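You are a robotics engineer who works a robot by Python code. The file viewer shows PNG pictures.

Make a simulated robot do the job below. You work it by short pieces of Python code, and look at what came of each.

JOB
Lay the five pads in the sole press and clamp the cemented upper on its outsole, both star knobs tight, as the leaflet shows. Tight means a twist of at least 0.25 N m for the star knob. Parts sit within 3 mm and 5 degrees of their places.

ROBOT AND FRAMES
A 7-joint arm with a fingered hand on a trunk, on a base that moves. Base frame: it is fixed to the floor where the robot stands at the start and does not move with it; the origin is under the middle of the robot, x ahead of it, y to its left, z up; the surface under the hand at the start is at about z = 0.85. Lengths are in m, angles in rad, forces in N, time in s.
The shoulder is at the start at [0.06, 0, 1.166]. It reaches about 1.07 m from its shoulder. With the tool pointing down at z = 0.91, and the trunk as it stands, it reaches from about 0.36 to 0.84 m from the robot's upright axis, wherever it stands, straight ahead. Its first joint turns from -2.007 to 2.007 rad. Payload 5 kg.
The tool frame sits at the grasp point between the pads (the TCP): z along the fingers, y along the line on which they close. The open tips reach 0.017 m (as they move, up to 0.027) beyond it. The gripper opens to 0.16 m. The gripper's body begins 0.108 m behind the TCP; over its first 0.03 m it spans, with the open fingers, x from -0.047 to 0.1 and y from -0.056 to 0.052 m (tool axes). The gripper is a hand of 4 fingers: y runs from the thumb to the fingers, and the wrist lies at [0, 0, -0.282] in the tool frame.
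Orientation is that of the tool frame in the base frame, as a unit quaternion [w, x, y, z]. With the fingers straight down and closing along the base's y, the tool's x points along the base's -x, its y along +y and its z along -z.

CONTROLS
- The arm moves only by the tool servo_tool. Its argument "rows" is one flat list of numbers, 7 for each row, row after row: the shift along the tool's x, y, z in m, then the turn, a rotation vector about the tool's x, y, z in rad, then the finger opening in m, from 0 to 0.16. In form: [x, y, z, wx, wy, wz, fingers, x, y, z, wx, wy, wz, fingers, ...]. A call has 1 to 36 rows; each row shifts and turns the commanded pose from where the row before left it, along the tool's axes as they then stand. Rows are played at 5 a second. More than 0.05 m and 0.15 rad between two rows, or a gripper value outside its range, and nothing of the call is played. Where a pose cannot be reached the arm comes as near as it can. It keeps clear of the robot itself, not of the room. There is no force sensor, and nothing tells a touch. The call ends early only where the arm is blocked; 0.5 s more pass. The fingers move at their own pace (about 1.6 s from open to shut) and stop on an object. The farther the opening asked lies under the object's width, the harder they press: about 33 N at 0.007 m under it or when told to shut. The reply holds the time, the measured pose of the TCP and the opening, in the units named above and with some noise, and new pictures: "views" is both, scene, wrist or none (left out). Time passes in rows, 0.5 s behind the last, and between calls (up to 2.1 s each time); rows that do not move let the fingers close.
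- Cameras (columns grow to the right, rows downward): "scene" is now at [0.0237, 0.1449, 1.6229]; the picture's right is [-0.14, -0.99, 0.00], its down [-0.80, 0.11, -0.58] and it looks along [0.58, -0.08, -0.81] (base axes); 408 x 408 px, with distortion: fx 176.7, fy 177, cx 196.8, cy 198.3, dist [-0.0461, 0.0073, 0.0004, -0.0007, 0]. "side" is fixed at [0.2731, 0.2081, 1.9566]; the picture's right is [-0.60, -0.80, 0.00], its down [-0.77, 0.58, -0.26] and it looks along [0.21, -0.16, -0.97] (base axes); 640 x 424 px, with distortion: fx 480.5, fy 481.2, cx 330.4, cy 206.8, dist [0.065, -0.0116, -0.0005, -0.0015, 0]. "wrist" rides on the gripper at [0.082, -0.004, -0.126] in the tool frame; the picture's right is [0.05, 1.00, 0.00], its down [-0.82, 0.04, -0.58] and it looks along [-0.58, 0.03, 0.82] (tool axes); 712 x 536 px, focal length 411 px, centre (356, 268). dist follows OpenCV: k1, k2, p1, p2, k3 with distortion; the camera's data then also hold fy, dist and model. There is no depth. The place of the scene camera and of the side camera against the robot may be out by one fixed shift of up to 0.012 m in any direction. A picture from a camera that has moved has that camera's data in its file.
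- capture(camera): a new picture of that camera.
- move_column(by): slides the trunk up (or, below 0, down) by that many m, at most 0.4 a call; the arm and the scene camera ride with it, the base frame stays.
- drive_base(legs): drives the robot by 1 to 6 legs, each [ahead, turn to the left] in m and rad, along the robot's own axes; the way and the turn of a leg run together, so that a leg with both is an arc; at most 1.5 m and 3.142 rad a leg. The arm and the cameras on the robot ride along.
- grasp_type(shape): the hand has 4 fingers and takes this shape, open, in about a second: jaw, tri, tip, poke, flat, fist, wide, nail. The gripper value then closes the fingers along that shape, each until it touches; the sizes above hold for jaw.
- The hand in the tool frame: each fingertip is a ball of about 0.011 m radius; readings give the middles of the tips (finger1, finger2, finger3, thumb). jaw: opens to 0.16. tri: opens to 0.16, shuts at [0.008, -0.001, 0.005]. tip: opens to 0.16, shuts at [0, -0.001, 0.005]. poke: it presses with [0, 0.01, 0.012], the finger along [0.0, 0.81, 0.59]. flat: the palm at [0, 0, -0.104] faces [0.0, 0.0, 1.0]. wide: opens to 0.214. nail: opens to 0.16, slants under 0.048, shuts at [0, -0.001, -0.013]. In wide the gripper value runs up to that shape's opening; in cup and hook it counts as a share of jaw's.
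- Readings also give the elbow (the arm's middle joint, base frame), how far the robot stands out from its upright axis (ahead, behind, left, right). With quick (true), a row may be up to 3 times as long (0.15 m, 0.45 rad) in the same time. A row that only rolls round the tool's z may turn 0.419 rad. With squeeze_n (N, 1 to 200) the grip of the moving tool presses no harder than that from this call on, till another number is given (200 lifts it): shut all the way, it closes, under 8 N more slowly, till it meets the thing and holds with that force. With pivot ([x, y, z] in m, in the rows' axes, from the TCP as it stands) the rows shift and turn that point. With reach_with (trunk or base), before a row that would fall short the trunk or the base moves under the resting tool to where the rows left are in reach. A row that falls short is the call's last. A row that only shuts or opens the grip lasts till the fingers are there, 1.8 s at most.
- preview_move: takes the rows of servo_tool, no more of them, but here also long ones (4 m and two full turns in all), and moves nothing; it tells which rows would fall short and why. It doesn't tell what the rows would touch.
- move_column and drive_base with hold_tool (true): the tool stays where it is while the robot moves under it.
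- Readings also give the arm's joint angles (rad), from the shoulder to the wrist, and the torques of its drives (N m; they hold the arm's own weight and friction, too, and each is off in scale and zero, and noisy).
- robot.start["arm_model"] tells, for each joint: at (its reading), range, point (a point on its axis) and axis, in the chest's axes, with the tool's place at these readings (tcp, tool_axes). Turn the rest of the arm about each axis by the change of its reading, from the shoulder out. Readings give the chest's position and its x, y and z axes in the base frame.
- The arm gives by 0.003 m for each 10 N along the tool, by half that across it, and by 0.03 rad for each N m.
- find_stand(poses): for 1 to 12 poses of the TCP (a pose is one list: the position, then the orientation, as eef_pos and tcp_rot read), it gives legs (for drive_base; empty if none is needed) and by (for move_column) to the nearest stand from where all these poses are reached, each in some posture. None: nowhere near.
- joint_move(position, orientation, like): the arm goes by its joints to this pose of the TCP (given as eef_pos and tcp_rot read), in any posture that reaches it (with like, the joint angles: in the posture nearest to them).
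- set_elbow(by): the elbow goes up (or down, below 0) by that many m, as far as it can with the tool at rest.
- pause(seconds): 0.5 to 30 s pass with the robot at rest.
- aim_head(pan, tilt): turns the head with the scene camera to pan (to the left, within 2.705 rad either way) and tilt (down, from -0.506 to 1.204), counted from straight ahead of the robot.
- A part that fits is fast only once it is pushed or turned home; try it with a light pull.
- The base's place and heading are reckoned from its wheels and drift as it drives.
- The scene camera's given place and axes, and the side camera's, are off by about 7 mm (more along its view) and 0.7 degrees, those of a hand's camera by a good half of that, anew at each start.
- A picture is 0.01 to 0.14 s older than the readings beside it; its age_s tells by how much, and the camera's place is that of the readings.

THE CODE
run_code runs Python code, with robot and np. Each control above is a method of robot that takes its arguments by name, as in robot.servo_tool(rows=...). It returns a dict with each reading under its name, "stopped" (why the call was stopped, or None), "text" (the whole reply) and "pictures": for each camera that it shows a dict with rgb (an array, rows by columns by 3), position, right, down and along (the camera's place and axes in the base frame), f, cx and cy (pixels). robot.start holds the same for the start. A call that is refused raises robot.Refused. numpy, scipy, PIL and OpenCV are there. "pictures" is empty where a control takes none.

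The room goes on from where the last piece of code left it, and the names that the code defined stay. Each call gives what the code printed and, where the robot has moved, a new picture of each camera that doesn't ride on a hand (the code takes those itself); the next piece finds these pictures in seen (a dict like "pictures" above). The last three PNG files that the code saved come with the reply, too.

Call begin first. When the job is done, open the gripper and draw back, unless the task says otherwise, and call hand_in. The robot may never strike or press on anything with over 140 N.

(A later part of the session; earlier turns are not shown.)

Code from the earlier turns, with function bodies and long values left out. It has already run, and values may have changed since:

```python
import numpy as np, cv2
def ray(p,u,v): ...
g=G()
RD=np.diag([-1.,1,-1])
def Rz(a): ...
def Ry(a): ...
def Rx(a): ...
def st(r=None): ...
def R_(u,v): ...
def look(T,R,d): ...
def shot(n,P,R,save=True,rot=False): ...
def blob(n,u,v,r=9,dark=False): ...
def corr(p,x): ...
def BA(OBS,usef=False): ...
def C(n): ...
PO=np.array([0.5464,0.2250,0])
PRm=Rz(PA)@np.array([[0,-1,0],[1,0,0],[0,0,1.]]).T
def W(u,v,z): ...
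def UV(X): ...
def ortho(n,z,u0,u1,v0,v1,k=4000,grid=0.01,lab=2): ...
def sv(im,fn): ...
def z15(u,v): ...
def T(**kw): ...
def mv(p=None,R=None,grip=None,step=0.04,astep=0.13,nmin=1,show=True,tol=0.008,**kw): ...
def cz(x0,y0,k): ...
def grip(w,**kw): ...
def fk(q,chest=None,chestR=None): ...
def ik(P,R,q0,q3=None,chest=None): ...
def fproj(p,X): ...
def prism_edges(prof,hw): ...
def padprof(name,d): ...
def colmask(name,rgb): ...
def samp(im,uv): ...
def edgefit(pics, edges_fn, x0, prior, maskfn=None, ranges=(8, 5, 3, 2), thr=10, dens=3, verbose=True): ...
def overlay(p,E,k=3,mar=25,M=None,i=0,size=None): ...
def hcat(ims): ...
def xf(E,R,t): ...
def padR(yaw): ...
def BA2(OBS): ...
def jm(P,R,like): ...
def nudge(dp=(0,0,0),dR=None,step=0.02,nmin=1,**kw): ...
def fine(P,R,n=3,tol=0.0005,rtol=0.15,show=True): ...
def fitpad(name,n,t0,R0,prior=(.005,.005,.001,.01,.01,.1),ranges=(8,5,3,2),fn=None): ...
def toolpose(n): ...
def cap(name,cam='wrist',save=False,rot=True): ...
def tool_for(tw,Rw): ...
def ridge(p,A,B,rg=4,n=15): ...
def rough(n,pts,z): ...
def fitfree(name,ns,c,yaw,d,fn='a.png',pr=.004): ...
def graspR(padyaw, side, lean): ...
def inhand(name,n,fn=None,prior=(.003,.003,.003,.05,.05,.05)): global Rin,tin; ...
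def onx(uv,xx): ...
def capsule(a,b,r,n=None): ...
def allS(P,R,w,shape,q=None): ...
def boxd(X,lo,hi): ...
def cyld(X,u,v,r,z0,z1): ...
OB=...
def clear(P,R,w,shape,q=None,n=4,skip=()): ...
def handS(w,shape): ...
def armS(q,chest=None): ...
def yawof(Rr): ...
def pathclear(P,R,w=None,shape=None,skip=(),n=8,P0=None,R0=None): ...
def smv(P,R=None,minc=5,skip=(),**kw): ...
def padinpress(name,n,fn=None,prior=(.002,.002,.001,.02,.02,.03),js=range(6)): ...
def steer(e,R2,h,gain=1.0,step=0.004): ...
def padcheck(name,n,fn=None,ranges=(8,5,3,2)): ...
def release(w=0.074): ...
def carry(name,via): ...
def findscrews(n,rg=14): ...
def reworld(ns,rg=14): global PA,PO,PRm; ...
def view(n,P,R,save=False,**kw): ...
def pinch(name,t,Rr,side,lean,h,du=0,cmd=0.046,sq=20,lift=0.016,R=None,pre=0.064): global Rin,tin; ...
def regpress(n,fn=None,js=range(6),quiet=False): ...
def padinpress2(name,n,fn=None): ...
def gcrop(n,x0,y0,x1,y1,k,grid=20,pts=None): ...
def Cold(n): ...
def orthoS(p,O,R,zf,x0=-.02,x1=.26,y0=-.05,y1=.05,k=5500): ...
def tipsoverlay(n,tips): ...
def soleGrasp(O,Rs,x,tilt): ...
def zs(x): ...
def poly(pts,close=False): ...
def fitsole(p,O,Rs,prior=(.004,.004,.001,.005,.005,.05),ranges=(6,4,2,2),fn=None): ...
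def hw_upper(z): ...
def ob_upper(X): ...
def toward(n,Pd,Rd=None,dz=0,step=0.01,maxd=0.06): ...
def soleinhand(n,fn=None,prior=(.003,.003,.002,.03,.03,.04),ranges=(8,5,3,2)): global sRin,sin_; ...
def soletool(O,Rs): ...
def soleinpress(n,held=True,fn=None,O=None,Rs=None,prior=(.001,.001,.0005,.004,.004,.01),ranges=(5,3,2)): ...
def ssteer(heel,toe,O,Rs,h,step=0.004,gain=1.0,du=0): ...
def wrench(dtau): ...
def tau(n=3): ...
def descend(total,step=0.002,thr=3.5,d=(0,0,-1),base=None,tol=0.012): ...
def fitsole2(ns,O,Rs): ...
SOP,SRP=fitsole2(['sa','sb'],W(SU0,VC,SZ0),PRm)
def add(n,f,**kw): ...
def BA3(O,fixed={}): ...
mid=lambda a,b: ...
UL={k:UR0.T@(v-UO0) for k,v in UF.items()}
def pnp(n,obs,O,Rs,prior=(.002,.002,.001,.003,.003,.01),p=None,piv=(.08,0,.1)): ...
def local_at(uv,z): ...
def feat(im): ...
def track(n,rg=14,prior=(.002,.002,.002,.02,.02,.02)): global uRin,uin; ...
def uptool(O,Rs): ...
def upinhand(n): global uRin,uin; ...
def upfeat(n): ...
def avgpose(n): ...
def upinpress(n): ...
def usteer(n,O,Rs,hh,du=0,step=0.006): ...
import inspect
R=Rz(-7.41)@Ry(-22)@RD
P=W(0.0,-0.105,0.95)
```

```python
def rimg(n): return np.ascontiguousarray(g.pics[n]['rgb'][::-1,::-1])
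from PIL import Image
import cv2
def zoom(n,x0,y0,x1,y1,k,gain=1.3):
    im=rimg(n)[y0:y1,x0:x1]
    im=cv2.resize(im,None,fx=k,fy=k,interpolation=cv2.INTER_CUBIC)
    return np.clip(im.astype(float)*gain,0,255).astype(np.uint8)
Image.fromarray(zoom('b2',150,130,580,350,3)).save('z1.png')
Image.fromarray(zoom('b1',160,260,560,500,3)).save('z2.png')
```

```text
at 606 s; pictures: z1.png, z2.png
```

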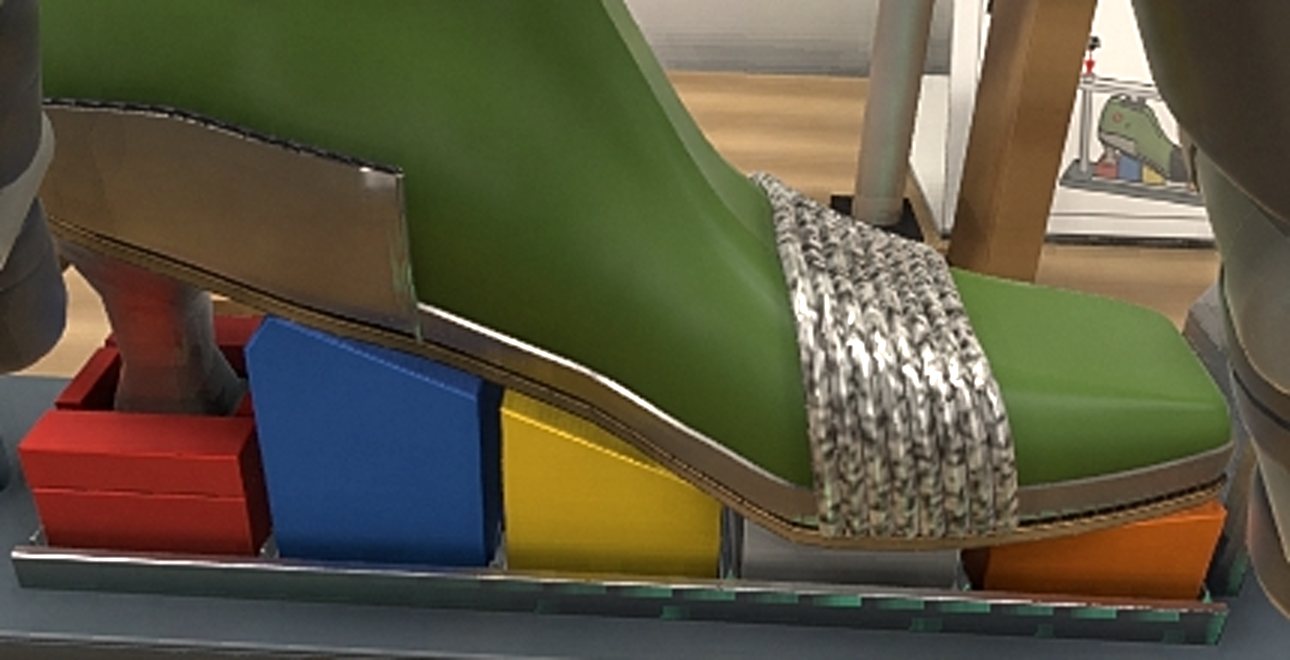

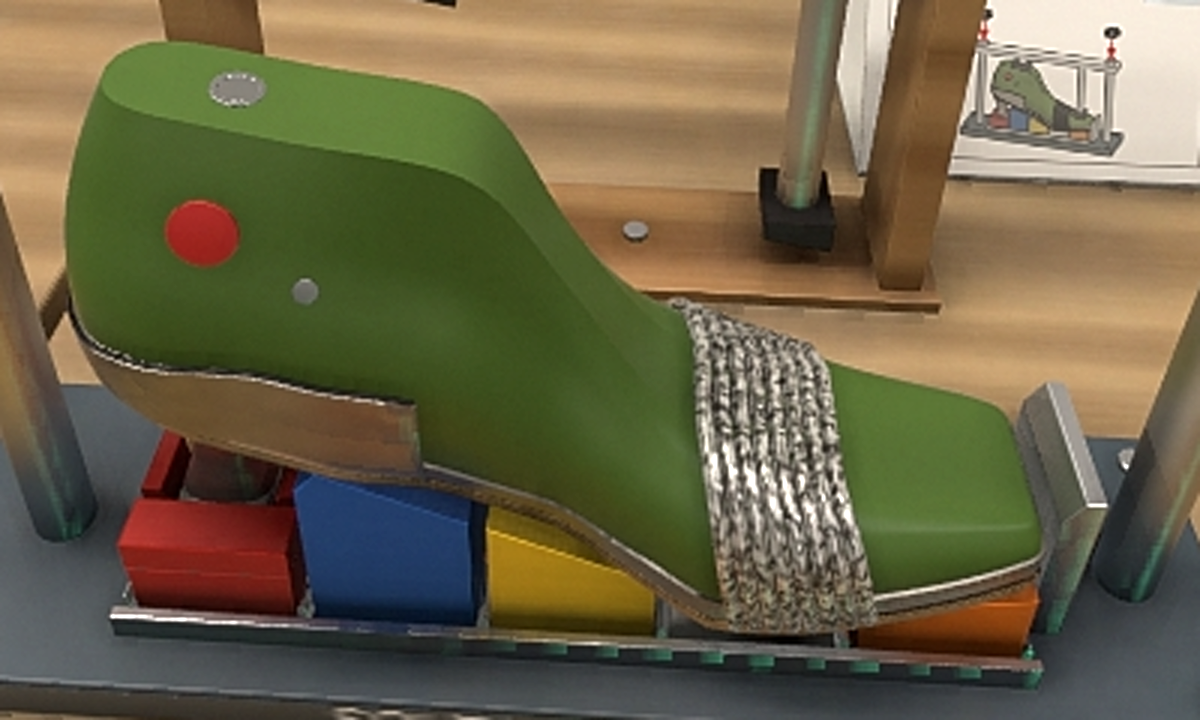

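```python
smv(W(0.0,-0.10,1.13),Rz(-7.41)@Ry(-10)@RD,step=0.03)
smv(W(0.0,-0.04,1.2),Rz(-7.41)@Ry(25)@RD,step=0.03)
st()
cap('b3',save=True)
print(UV(np.array(C('b3')['position'])))
```

```text
clear [('shoe', 27), ('pads', 34), ('postL', 72), ('table', 73)] q [-0.27  0.03  0.35  2.02 -0.47  1.14 -1.05] lim 0.34 ikerr 0.0
clear [('postL', 73), ('postR', 95), ('shoe', 98), ('pads', 168)] q [-0.03  0.51  0.49  1.29 -0.73  2.17 -1.68] lim 0.69 ikerr 0.0
t 609.1 pos [0.508  0.2277 1.1974] err(mm) [ 0.4 -1.6 -2.6] rot err(deg) [ 0.1 -0.2 -0. ] gap 0.16 stop None 
  q [-0.035, 0.506, 0.485, 1.302, -0.723, 2.157, -1.684] tau [-0.86, -26.37, 4.83, -9.16, 0.54, 0.58, 0.06] elb [0.2792, 0.0256, 1.4885] chestz 1.1655
[ 0.0076 -0.0562  1.3487]
at 609 s; pictures: scene, side, b3.png
```

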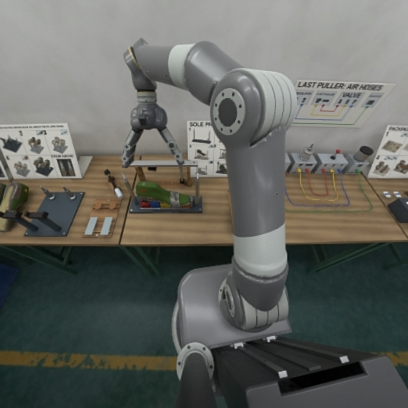

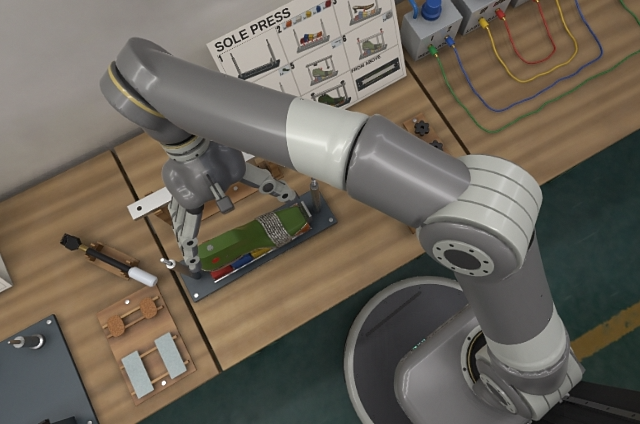

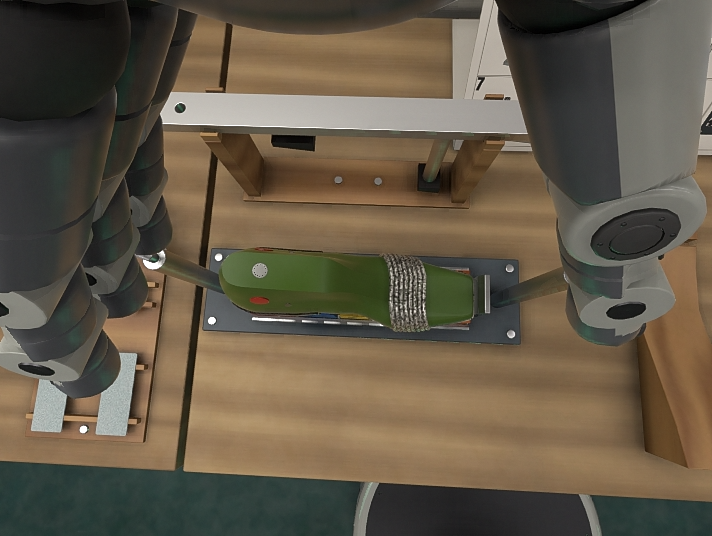

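```python
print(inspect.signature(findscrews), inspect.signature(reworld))
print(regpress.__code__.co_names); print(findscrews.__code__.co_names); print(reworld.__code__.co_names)
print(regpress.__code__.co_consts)
out=regpress('b3',fn='r.png',js=[])
print(type(out))
Image.fromarray(zoom('b3',190,230,540,360,4)).save('z1.png')
```

```text
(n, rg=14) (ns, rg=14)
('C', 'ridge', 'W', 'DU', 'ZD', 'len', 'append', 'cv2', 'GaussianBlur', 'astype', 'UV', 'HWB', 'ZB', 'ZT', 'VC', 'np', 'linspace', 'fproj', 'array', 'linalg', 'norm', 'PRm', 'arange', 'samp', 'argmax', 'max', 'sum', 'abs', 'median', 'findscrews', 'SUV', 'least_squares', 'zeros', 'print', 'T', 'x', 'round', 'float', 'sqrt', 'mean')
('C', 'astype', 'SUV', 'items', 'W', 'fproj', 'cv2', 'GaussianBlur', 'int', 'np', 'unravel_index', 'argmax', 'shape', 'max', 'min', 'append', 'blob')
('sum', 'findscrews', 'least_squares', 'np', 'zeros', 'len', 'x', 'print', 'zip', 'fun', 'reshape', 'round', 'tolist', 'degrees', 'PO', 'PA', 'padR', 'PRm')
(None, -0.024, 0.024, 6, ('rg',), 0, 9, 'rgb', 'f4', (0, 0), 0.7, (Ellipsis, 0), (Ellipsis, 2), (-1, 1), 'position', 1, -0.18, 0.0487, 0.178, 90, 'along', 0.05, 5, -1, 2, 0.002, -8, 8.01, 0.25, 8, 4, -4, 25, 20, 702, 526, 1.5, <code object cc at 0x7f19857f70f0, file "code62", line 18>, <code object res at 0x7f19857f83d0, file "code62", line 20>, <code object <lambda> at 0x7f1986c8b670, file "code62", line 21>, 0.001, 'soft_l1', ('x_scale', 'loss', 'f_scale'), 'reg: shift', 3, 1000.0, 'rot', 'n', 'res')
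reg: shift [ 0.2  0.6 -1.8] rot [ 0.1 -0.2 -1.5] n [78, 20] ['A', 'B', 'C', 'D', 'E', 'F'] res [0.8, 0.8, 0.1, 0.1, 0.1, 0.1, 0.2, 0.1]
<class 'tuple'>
at 609 s; pictures: z1.png
```

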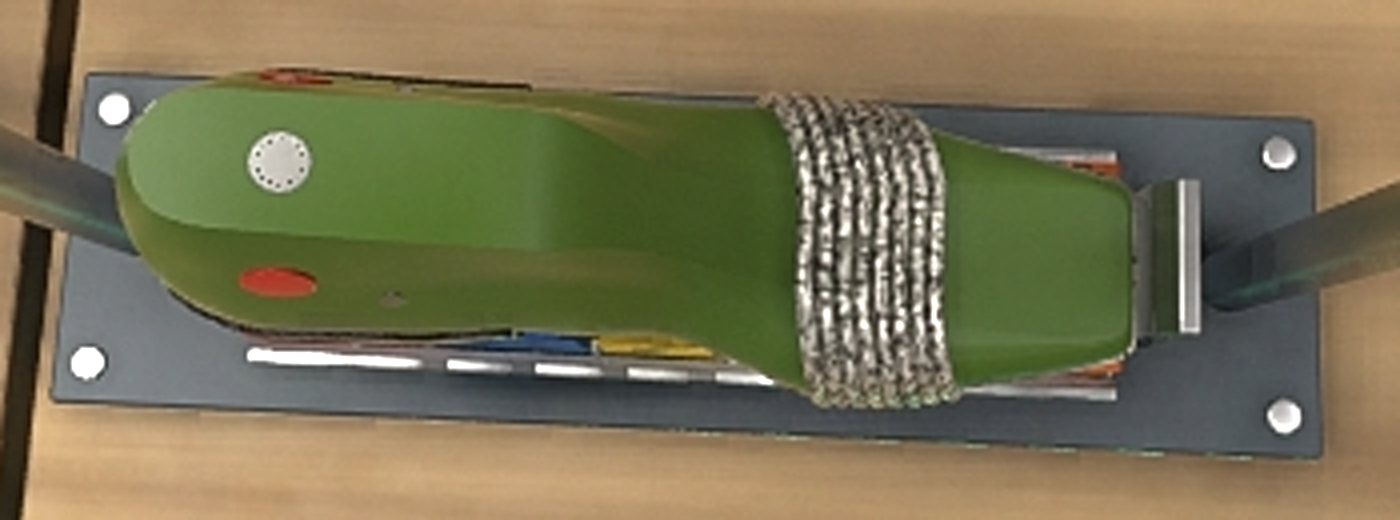

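```python
print([type(o) for o in out])
cams={n:regpress(n,js=[])[0] for n in ['b1','b3','a2']}
def cen(n,u,v,r,mode):
    im=rimg(n).astype(float); y0,y1,x0,x1=v-r,v+r+1,u-r,u+r+1
    p=im[y0:y1,x0:x1]
    if mode=='red': s=p[...,0]-p[...,1]
    else: s=p[...,2]-0.5*p[...,1]
    lo=np.percentile(s,15); hi=np.percentile(s,97)
    m=np.clip((s-lo)/(hi-lo),0,1); m=(m>0.5).astype(float)
    yy,xx=np.mgrid[y0:y1,x0:x1]
    return (xx*m).sum()/m.sum(),(yy*m).sum()/m.sum()
ob={'TH':{'b1':cen('b1',239,290,13,'g'),'b3':cen('b3',260,270,11,'g'),'a2':cen('a2',354,410,20,'g')},
    'RDr':{'b1':cen('b1',227,337,16,'red'),'b3':cen('b3',259,300,12,'red'),'a2':cen('a2',405,432,22,'red')},
    'RVr':{'b1':cen('b1',261,357,8,'g'),'b3':(190+392/4-.4,230+298/4-.4)}}
print(ob)
def triR(o,cams):
    A=np.zeros((3,3));b=np.zeros(3)
    for n,(u,v) in o.items():
        c=cams[n]; d=ray(c,*R_(u,v)); 
        if isinstance(d,tuple): d=d[1]
        d=np.array(d)/np.linalg.norm(d); M=np.eye(3)-np.outer(d,d); A+=M; b+=M@np.array(c['position'])
    X=np.linalg.solve(A,b)
    res=[np.round(np.array(fproj(cams[n],X[None])).ravel()[:2]-np.array(R_(*o[n])),1).tolist() for n in o]
    return X,res
for k,o in ob.items():
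    X,res=triR(o,cams)
    print(k,np.round(UV(X)*1000,1),'expected on sole',np.round(UV(SOP+SRP@UL[k])*1000,1),res)
print(np.round(UV(SOP)*1000,1))
```

```text
[<class 'dict'>, <class 'numpy.ndarray'>]
reg: shift [ 0.9 -0.7 -0.6] rot [-0.7  0.7 -0. ] n [5] ['A', 'D', 'F'] res [0.3, 0.1, 0.1, 0.1]
reg: shift [ 0.2  0.6 -1.8] rot [ 0.1 -0.2 -1.5] n [78, 20] ['A', 'B', 'C', 'D', 'E', 'F'] res [0.8, 0.8, 0.1, 0.1, 0.1, 0.1, 0.2, 0.1]
reg: shift [ 0.5 -0.7 -1.1] rot [-0.1  0.4 -0.2] n [60, 22] ['C', 'D', 'F'] res [0.7, 1.0, 0.2, 0.1, 0.1]
{'TH': {'b1': (np.float64(238.91011235955057), np.float64(288.7247191011236)), 'b3': (np.float64(259.25882352941176), np.float64(269.88235294117646)), 'a2': (np.float64(353.6063675832127), np.float64(409.7829232995658))}, 'RDr': {'b1': (np.float64(226.8859223300971), np.float64(337.126213592233)), 'b3': (np.float64(258.811320754717), np.float64(300.04716981132077)), 'a2': (np.float64(404.2958801498127), np.float64(431.3370786516854))}, 'RVr': {'b1': (np.float64(261.17543859649123), np.float64(356.56140350877195)), 'b3': (287.6, 304.1)}}
TH [ -78.9   -2.3 1028. ] expected on sole [ -75.2   -2.1 1028. ] [[1.0, -0.1], [-0.6, 0.4], [-0.5, 0.4]]
RDr [ -83.5  -24.1 1004.5] expected on sole [ -80.   -23.8 1004.5] [[0.6, -0.1], [-0.5, 0.5], [-0.7, 0.0]]
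RVr [-62.  -25.7 990. ] expected on sole [-59.  -24.9 989.5] [[0.4, 0.0], [-0.3, 0.0]]
[-120.4   -1.1  890. ]
at 609 s; pictures: none, as the robot has not moved
```

```python
R=Rz(-7.41)@Ry(-22)@RD
smv(W(0.06,-0.11,1.15),Rz(-7.41)@RD,step=0.03)
print(pathclear(W(0.118,-0.09,0.95),R,0.16,'jaw'))
print(pathclear(W(-0.118,-0.09,0.97),R,0.16,'jaw',P0=W(0.118,-0.09,0.95),R0=R))
```

```text
clear [('postL', 88), ('postR', 93), ('shoe', 116), ('pads', 185)] q [ 0.04 -0.01  0.48  1.99 -0.38  1.37 -1.39] lim 0.3 ikerr 0.0
clear [('shoe', 13), ('pads', 19), ('rails', 72), ('table', 73)] q [ 0.03  0.16  0.48  2.53 -1.2   0.36 -0.05] lim 0.04 ikerr 0.0
13
clear [('shoe', 13), ('pads', 19), ('postL', 41), ('toestop', 62)] q [-0.46  0.46  0.48  2.02 -1.11  0.82 -0.07] lim 0.55 ikerr 0.0
13
at 611 s; pictures: scene, side
```

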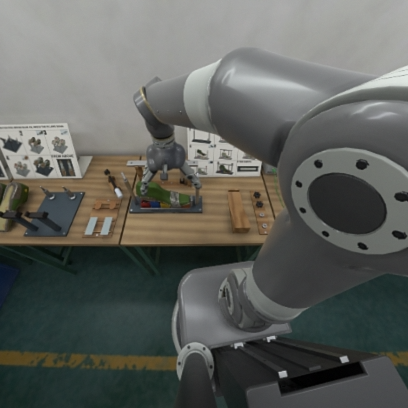

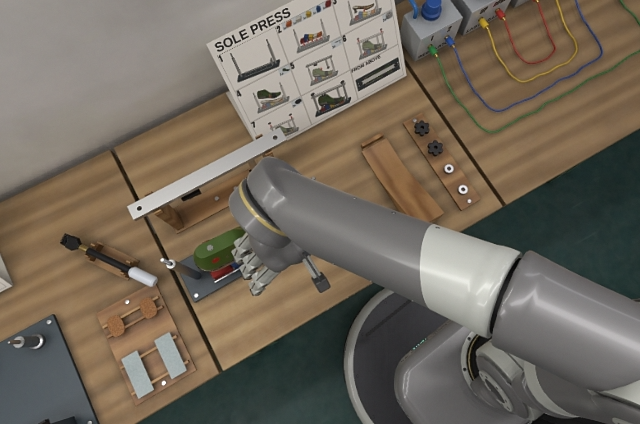

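```python
R=Rz(-7.41)@Ry(-12)@RD
smv(W(0.11,-0.10,1.10),R,step=0.03)
smv(W(0.11,-0.10,0.93),R,step=0.03); st()
cap('c1',save=True)
R=Rz(-7.41)@Ry(-22)@RD
smv(W(0.0,-0.115,0.97),R,step=0.03)
smv(W(-0.125,-0.105,0.96),R,step=0.03); st()
cap('c2',save=True)
```

```text
clear [('shoe', 76), ('postR', 89), ('postL', 131), ('pads', 140)] q [ 0.12 -0.14  0.48  2.27 -0.3   0.96 -1.3 ] lim 0.17 ikerr 0.0
clear [('shoe', 20), ('pads', 28), ('rails', 53), ('bed', 55)] q [ 0.01  0.24  0.44  2.43 -0.72  0.43 -0.58] lim 0.13 ikerr 0.0
t 613.4 pos [0.4336 0.1279 0.9277] err(mm) [-0.3 -0.  -2.3] rot err(deg) [-0.1  0.2 -0.1] gap 0.16 stop None 
  q [-0.054, 0.243, 0.368, 2.433, -0.689, 0.412, -0.597] tau [-0.45, -17.21, 1.94, -5.6, -0.16, -0.41, 0.05] elb [0.1865, 0.0208, 1.5331] chestz 1.1655
clear [('shoe', 20), ('pads', 28), ('rails', 53), ('bed', 55)] q [-0.41  0.22  0.37  2.35 -1.02  0.57 -0.07] lim 0.22 ikerr 0.0
clear [('shoe', 36), ('pads', 44), ('postL', 60), ('table', 83)] q [-0.62  0.45  0.33  2.03 -1.03  0.76 -0.06] lim 0.54 ikerr 0.0
t 616.2 pos [0.4587 0.3609 0.959 ] err(mm) [-0.5 -0.7 -1. ] rot err(deg) [-0.1  0.2 -0.1] gap 0.16 stop None 
  q [-0.599, 0.454, 0.353, 2.033, -1.051, 0.763, -0.047] tau [0.4, -24.67, 2.88, -7.36, -0.5, -0.21, 0.11] elb [0.2182, 0.1297, 1.4964] chestz 1.1655
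at 616 s; pictures: scene, side, c1.png, c2.png
```

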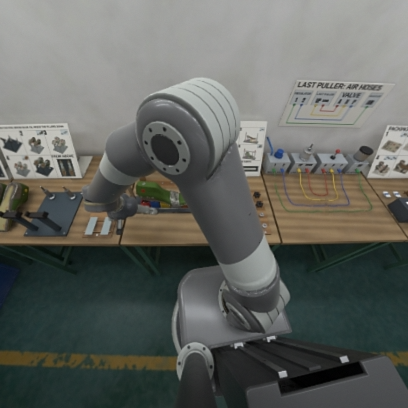

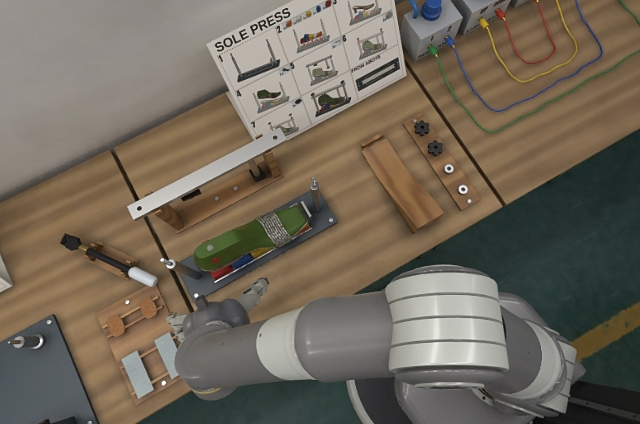

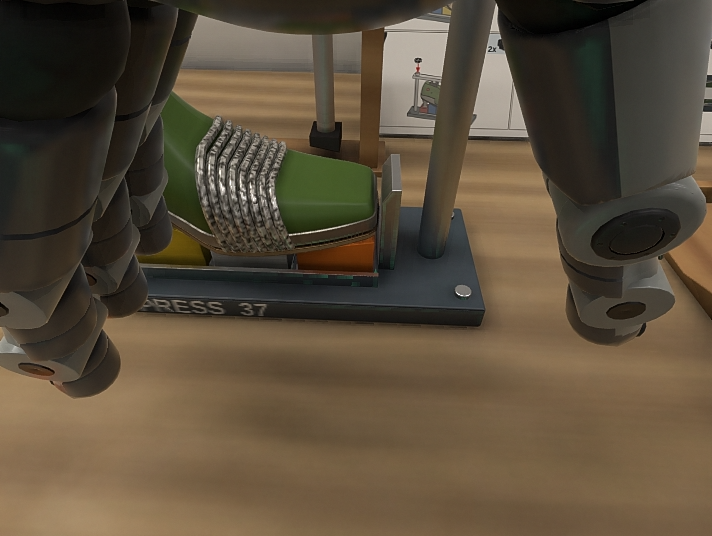

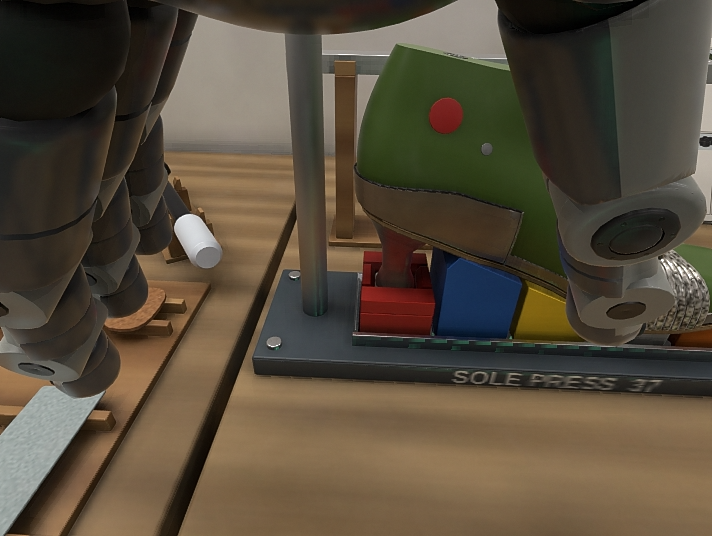

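```python
Image.fromarray(zoom('c1',270,140,430,300,6,1.5)).save('z1.png')
Image.fromarray(zoom('c2',330,150,540,350,5,1.5)).save('z2.png')
```

```text
at 616 s; pictures: z1.png, z2.png
```

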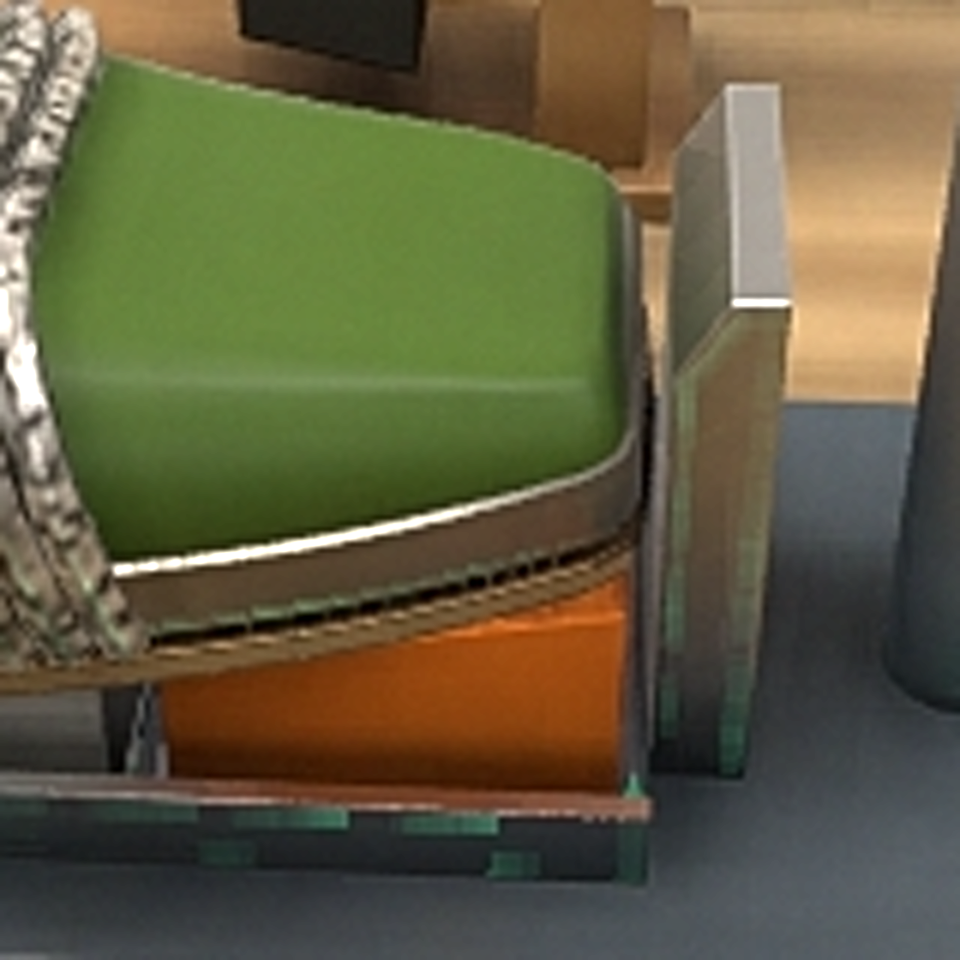

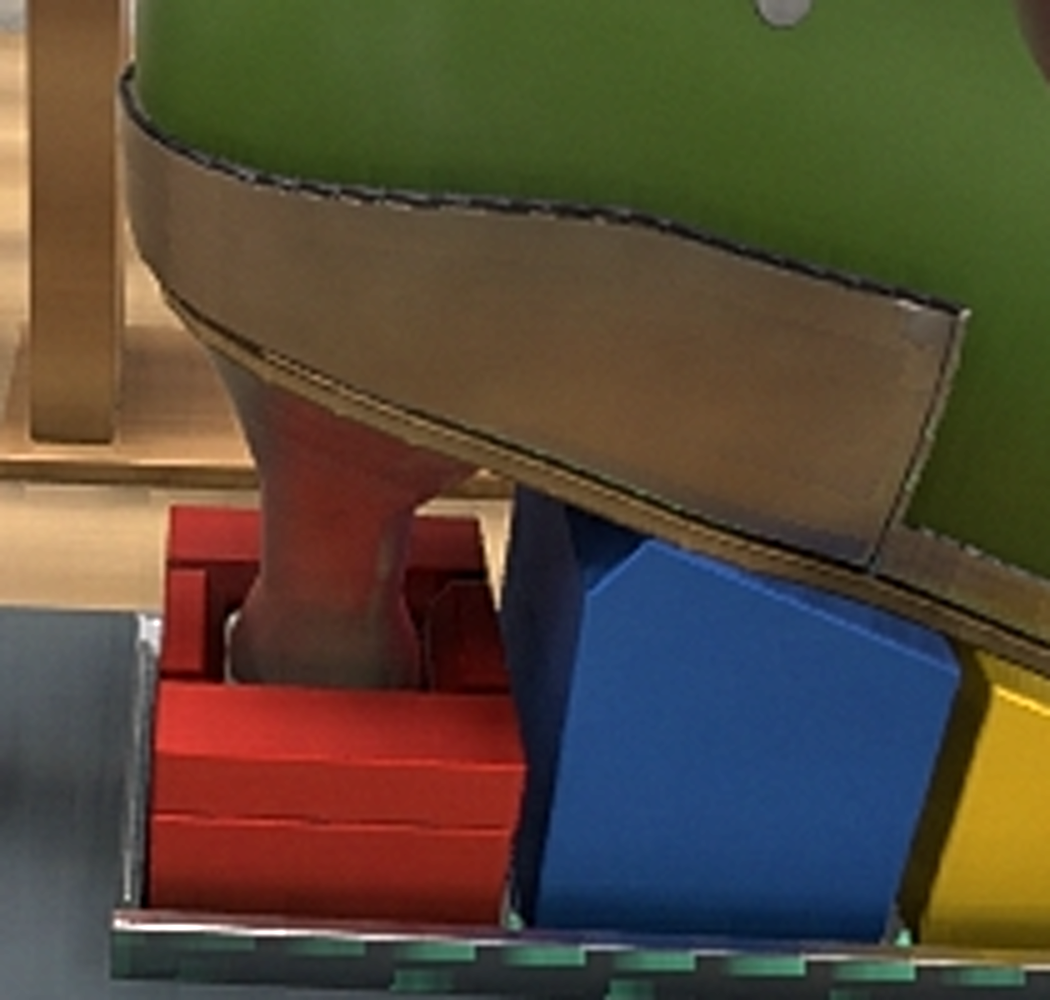

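```python
def orthoC(c,n,z,u0,u1,v0,v1,k=4000,gain=1.3):
    us=np.arange(u0,u1,1/k); vs=np.arange(v1,v0,-1/k)
    UU,VV=np.meshgrid(us,vs)
    ZZ=z(UU) if callable(z) else np.full_like(UU,z)
    X=(np.stack([UU,VV,ZZ],-1).reshape(-1,3)@PRm.T)+np.array([PO[0],PO[1],0])
    px=np.array(fproj(c,X))[:,:2].reshape(UU.shape+(2,)).astype(np.float32)
    im=cv2.remap(g.pics[n]['rgb'],px[...,0],px[...,1],cv2.INTER_CUBIC)
    im=np.clip(im*gain,0,255).astype(np.uint8)
    return im,us,vs
print(W(0.1,0.05,0.9), PRm@np.array([0.1,0.05,0.9])+np.array([PO[0],PO[1],0]))
c=cams['a2']; print(UV(np.array(c['position'])))
def symoff(n,c,u,z,hw,rg=0.006,du=0.002):
    im,us,vs=orthoC(c,n,z,u-du,u+du,-hw-rg,hw+rg,k=10000,gain=1)
    return im,vs
rows=[]
zf=lambda U: np.interp(U,[-0.125,-0.04,0.0,0.04,0.08,0.125],[0.965,0.955,0.92,0.895,0.893,0.90])
im,us,vs=orthoC(c,'a2',zf,-0.135,0.135,-0.055,0.055,k=5000)
for v in np.arange(-0.05,0.051,0.01):
    y=int(round((0.055-v)*5000)); 
    for x in range(0,im.shape[1],50): cv2.line(im,(x,y),(x+6,y),(255,255,0) if abs(v)>1e-6 else (0,255,255),1)
Image.fromarray(im).save('z1.png')
```

```text
[0.5839 0.1185 0.9   ] [0.5839 0.1185 0.9   ]
[-0.1053 -0.0104  1.1986]
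at 616 s; pictures: z1.png
```

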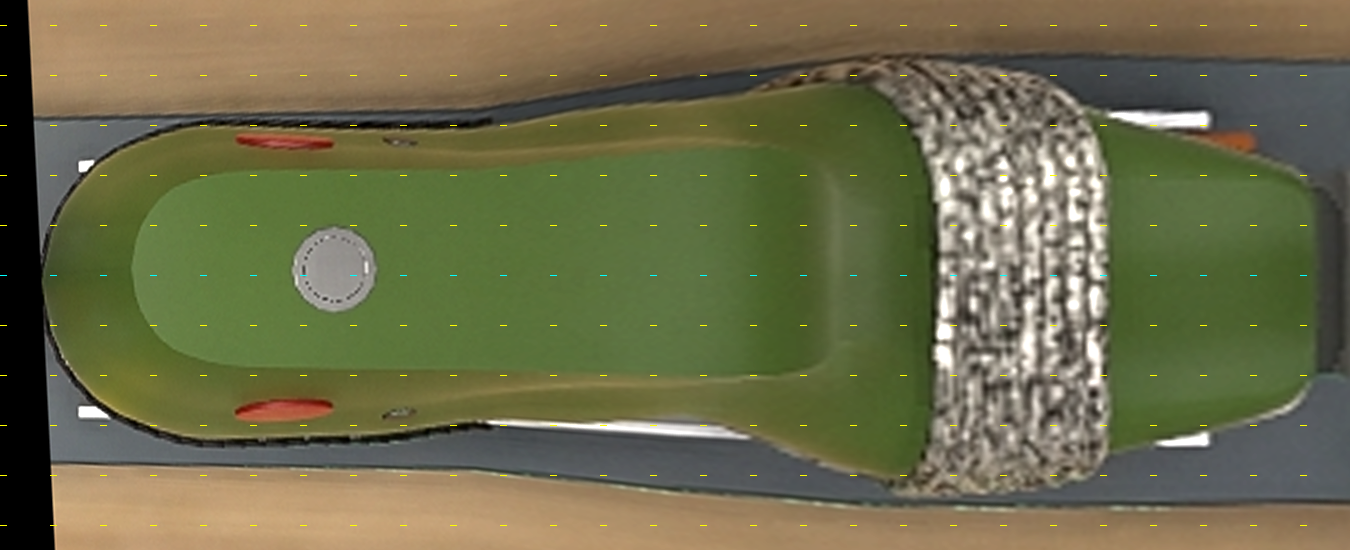

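```python
R=Rz(-7.41)@Ry(-22)@RD
smv(W(-0.153,-0.11,1.05),R,step=0.03)
print(pathclear(W(-0.16,-0.04,1.08),R,0.16,'jaw'))
smv(W(-0.16,-0.04,1.08),R,step=0.03); st()
cap('c3',save=True)
```

```text
clear [('shoe', 57), ('pads', 63), ('postL', 79), ('table', 83)] q [-0.64  0.35  0.35  1.9  -0.9   0.98 -0.32] lim 0.66 ikerr 0.0
clear [('shoe', 38), ('postL', 72), ('pads', 104), ('bar', 155)] q [-0.5   0.42  0.42  1.72 -0.92  1.08 -0.5 ] lim 0.73 ikerr 0.0
38
clear [('shoe', 38), ('postL', 72), ('pads', 104), ('bar', 156)] q [-0.5   0.42  0.42  1.72 -0.92  1.08 -0.5 ] lim 0.73 ikerr 0.0
t 619.2 pos [0.5301 0.3877 1.0793] err(mm) [ 1.9 -0.2 -0.7] rot err(deg) [-0.   0.3 -0.1] gap 0.16 stop None 
  q [-0.508, 0.421, 0.403, 1.716, -0.906, 1.066, -0.508] tau [-0.5, -25.83, 3.0, -9.51, -0.62, -0.52, 0.07] elb [0.2192, 0.1095, 1.5045] chestz 1.1655
at 619 s; pictures: scene, side, c3.png
```

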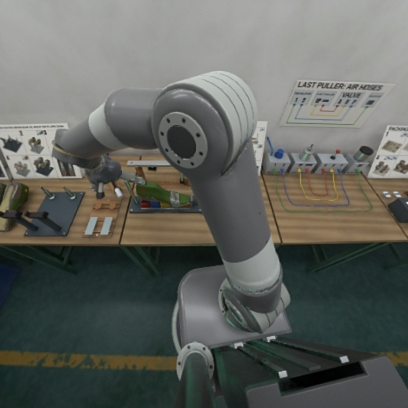

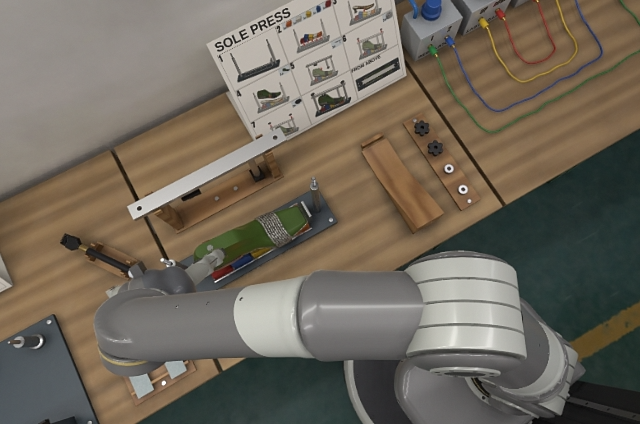

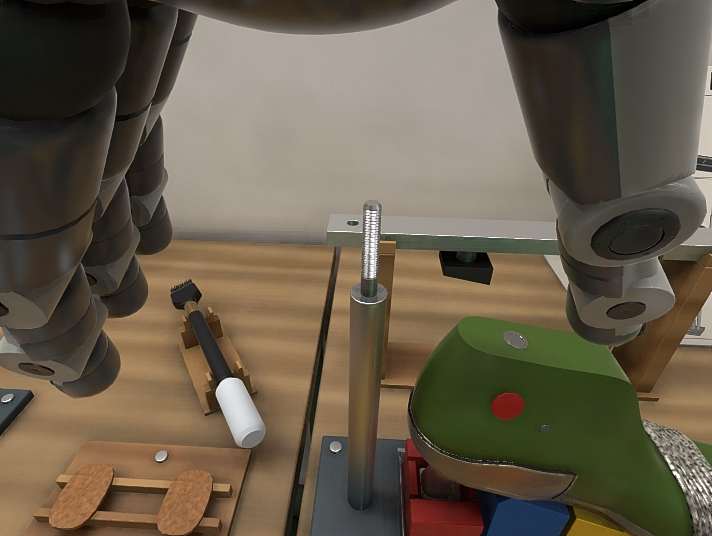

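```python
Image.fromarray(zoom('c3',320,180,420,320,7,1.1)).save('z1.png')
c=C('c3')
def onv(c,u,v,vv=0.0):
    d=ray(c,*R_(u,v)); d=d[1] if isinstance(d,tuple) else d
    o=UV(np.array(c['position'])); dd=PRm.T@np.array(d); t=(vv-o[1])/dd[1]; return o+t*dd
for p in [(372,203),(369,293),(363,240),(381,240),(350,295),(388,295)]:
    print(p,np.round(onv(c,*p)*1000,1))
smv(W(-0.165,-0.03,1.15),Rz(-7.41)@RD,step=0.03)
smv(W(-0.167,0.135,1.15),Rz(-7.41)@Ry(10)@RD,step=0.03)
print(pathclear(W(-0.167,0.15,1.06),Rz(-7.41)@Ry(15)@RD,0.16,'jaw'))
```

```text
(372, 203) [-153.5    0.  1097. ]
(369, 293) [-153.2    0.  1050.4]
(363, 240) [-156.8    0.  1079.2]
(381, 240) [-148.9    0.  1079.5]
(350, 295) [-162.3    0.  1048.7]
(388, 295) [-144.1    0.  1049.6]
clear [('shoe', 38), ('postL', 71), ('pads', 111), ('bar', 156)] q [-0.42  0.55  0.4   1.28 -0.69  1.62 -1.11] lim 0.86 ikerr 0.0
clear [('postL', 78), ('shoe', 105), ('bar', 117), ('upL', 129)] q [-0.43  1.14  0.46  0.2  -1.16  2.3  -1.72] lim 0.17 ikerr 0.145
t 621.9 pos [0.6635 0.3752 1.1466] err(mm) [-39.1   2.9  -3.4] rot err(deg) [-0.2 -2.5 -0.1] gap 0.16 stop None 
  q [-0.476, 1.117, 0.358, 0.243, -1.171, 2.431, -1.784] tau [-0.17, -37.34, 2.38, -9.13, 0.15, 0.31, -0.02] elb [0.3771, 0.1845, 1.3034] chestz 1.1649
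time_s: 621.9
eef_pos: [0.6635, 0.3752, 1.1466]
tcp_rot: [-0.065, 0.065, 0.996, 0.005]
finger_gap: 0.16
shape: jaw
fingertips: [[0.0304, 0.0897, 0.0071], [0.0, 0.0904, 0.0064], [-0.0304, 0.0906, 0.0058], [0.0002, -0.0934, 0.0035]]
joint angles: [-0.476, 1.117, 0.358, 0.243, -1.171, 2.431, -1.784]
joint torques: [-0.17, -37.34, 2.38, -9.13, 0.15, 0.31, -0.02]
elbow: [0.3771, 0.1845, 1.3034]
out of reach, approached as far as the arm can: row 5 (row 5: the arm is stretched; short by 0.013 m and 0.017 rad)
joints allow a turn about the tool's z of: [4.887, -1.222]
trunk travel left (down, up): [-0.775, 0.215]
robot x, y, heading: [0.0004, -0.0004, 0.002]
stands out: [0.761, 0.302, 0.481, 0.345]
chest position: [0.0006, -0.0, 1.1649]
chest axes: [[1.0, 0.0023, 0.0001], [-0.0023, 1.0, 0.0], [-0.0001, 0.0, 1.0]]
head pan, tilt: [-0.14, 0.948]
Traceback (most recent call last):
  File "code111", line 9, in <module>
    smv(W(-0.167,0.135,1.15),Rz(-7.41)@Ry(10)@RD,step=0.03)
    ~~~^^^^^^^^^^^^^^^^^^^^^^^^^^^^^^^^^^^^^^^^^^^^^^^^^^^^
  File "code39", line 13, in smv
    kw.setdefault('show',False); return mv(P,R,**kw)
                                        ~~^^^^^^^^^^
  File "code15", line 10, in mv
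    if r['stopped'] or bad: print(r['text']); sync(); raise RuntimeError(str(r['stopped']))
                                                      ^^^^^^^^^^^^^^^^^^^^^^^^^^^^^^^^^^^^^
RuntimeError: None
at 622 s; pictures: scene, side, z1.png
```

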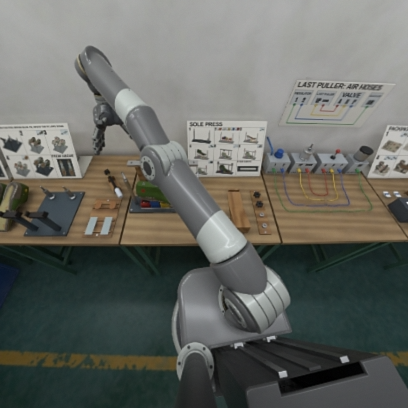

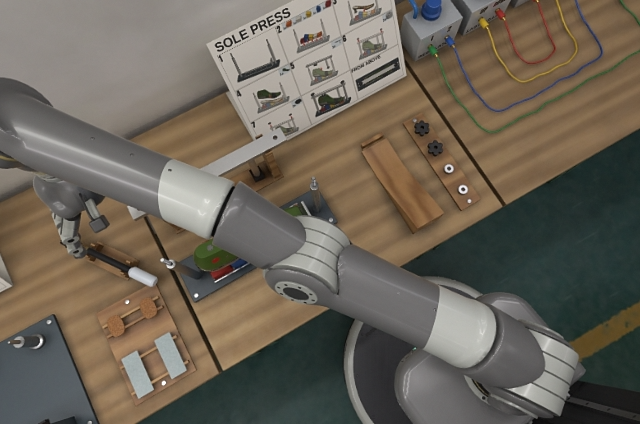

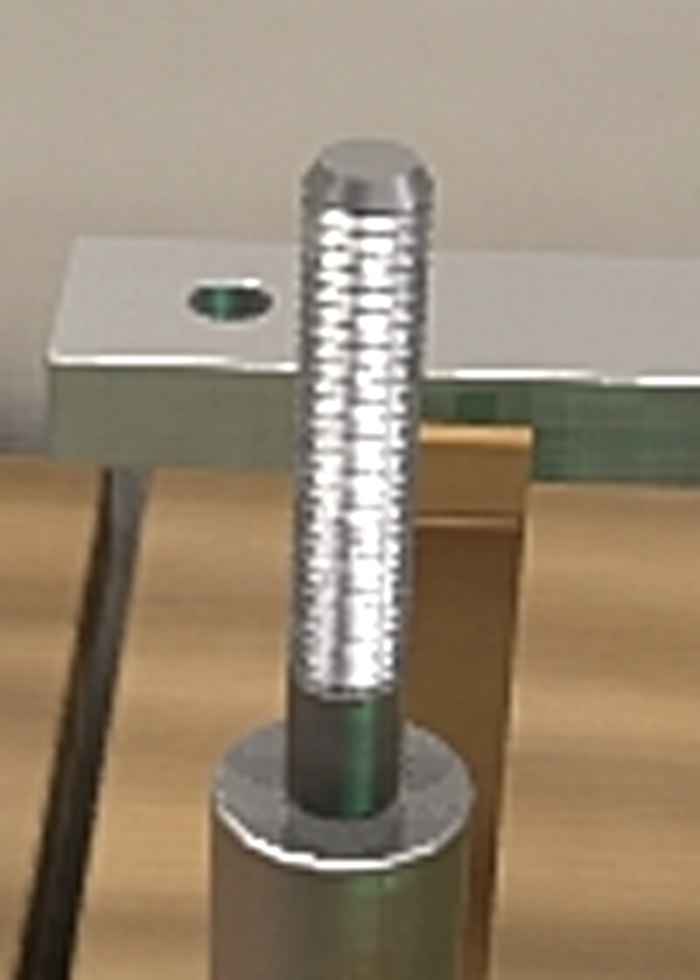

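```python
_smv=smv
def smv(P,R=None,**kw):
    R_1=g.cR if R is None else R
    q,e=ik(np.array(P),R_1,np.array(g.r['joint angles']))
    if e>0.002: raise RuntimeError('ik err %.3f'%e)
    return _smv(P,R,**kw)
smv(W(-0.16,0.06,1.15),Rz(-7.41)@Ry(-10)@RD,step=0.03); st()
smv(W(-0.167,0.13,1.06),Rz(-7.41)@Ry(0)@RD,step=0.03); st()
cap('d1',save=True)
```

```text
clear [('postL', 95), ('shoe', 111), ('bar', 117), ('upL', 128)] q [-0.42  0.62  0.36  1.16 -0.8   1.53 -1.1 ] lim 0.93 ikerr 0.0
t 623.4 pos [0.6273 0.374  1.15  ] err(mm) [-0.1 -1.   0. ] rot err(deg) [ 0.1 -0.1  0.2] gap 0.16 stop None 
  q [-0.339, 0.637, 0.499, 1.173, -0.89, 1.541, -1.059] tau [-1.07, -30.42, 4.95, -10.25, -0.31, -0.37, 0.04] elb [0.2969, 0.1043, 1.4577] chestz 1.167
clear [('bar', 27), ('upL', 59), ('postL', 79), ('shoe', 89)] q [-0.36  1.02  0.5   0.7  -0.98  1.79 -1.33] lim 0.66 ikerr 0.0
t 624.6 pos [0.6967 0.3732 1.0619] err(mm) [-1.   0.2  1.9] rot err(deg) [-0.1  0.1  0.2] gap 0.16 stop None 
  q [-0.38, 1.012, 0.429, 0.696, -0.923, 1.794, -1.349] tau [0.11, -36.83, 4.86, -9.61, 0.15, -0.03, 0.02] elb [0.3742, 0.1456, 1.3414] chestz 1.1671
at 625 s; pictures: scene, side, d1.png
```

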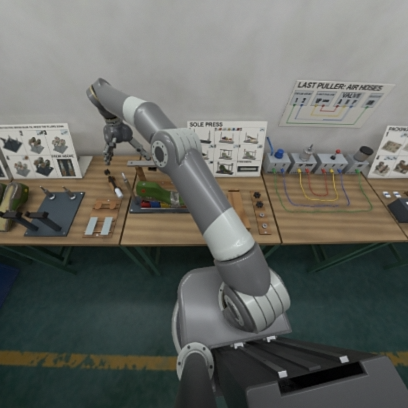

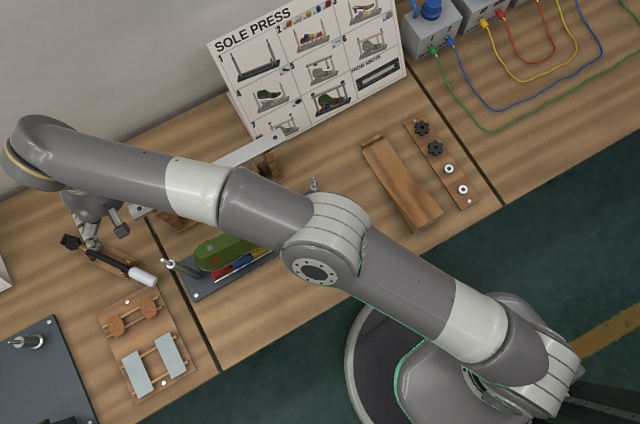

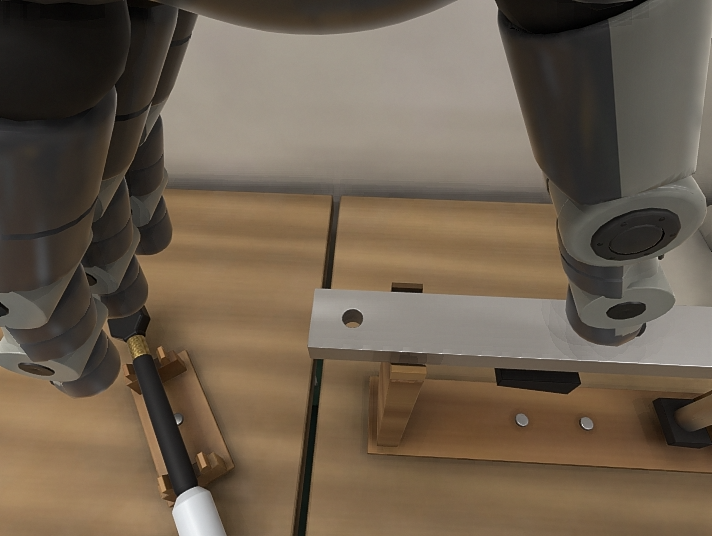

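```python
smv(W(-0.12,0.10,1.13),Rz(-7.41)@RD,step=0.03)
smv(W(-0.04,0.12,1.14),Rz(-50)@RD,step=0.03,grip=0.09)
smv(W(-0.06,0.1435,1.12),Rz(-97.41)@Ry(10)@RD,step=0.03,grip=0.07); st()
cap('d2',save=True)
smv(W(0.0,0.1435,1.08),Rz(-97.41)@RD,step=0.03,grip=0.07); st()
cap('d3',save=True)
```

```text
clear [('bar', 27), ('upL', 59), ('postL', 77), ('shoe', 97)] q [-0.29  0.78  0.43  0.95 -0.84  1.76 -1.34] lim 0.91 ikerr 0.0
clear [('postL', 77), ('bar', 97), ('upL', 99), ('shoe', 104)] q [-0.13  0.68  0.46  1.1  -0.8   1.7  -0.67] lim 1.0 ikerr 0.0
clear [('bar', 89), ('shoe', 94), ('upL', 100), ('postL', 105)] q [-0.14  0.7   0.34  1.11 -0.51  1.51  0.1 ] lim 1.01 ikerr 0.0
t 629.4 pos [0.6984 0.2681 1.1215] err(mm) [1.1 3.  1.5] rot err(deg) [-0.1  0.2 -0.1] gap 0.0697 stop None 
  q [-0.176, 0.698, 0.281, 1.093, -0.476, 1.529, 0.08] tau [0.33, -33.3, 3.67, -10.44, 0.15, -0.02, 0.0] elb [0.3319, 0.06, 1.4361] chestz 1.1654
clear [('bar', 53), ('leaflet', 62), ('shoe', 73), ('rod', 75)] q [-0.15  0.7   0.28  1.19 -0.63  1.52  0.11] lim 1.01 ikerr 0.0
t 630.5 pos [0.6898 0.2072 1.0831] err(mm) [0.3 1.6 3.1] rot err(deg) [0.1 0.2 0. ] gap 0.0696 stop None 
  q [-0.192, 0.696, 0.208, 1.175, -0.585, 1.532, 0.075] tau [-0.38, -32.03, 2.63, -10.29, -0.09, -0.06, 0.0] elb [0.3325, 0.0598, 1.4373] chestz 1.1654
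at 630 s; pictures: scene, side, d2.png, d3.png
```

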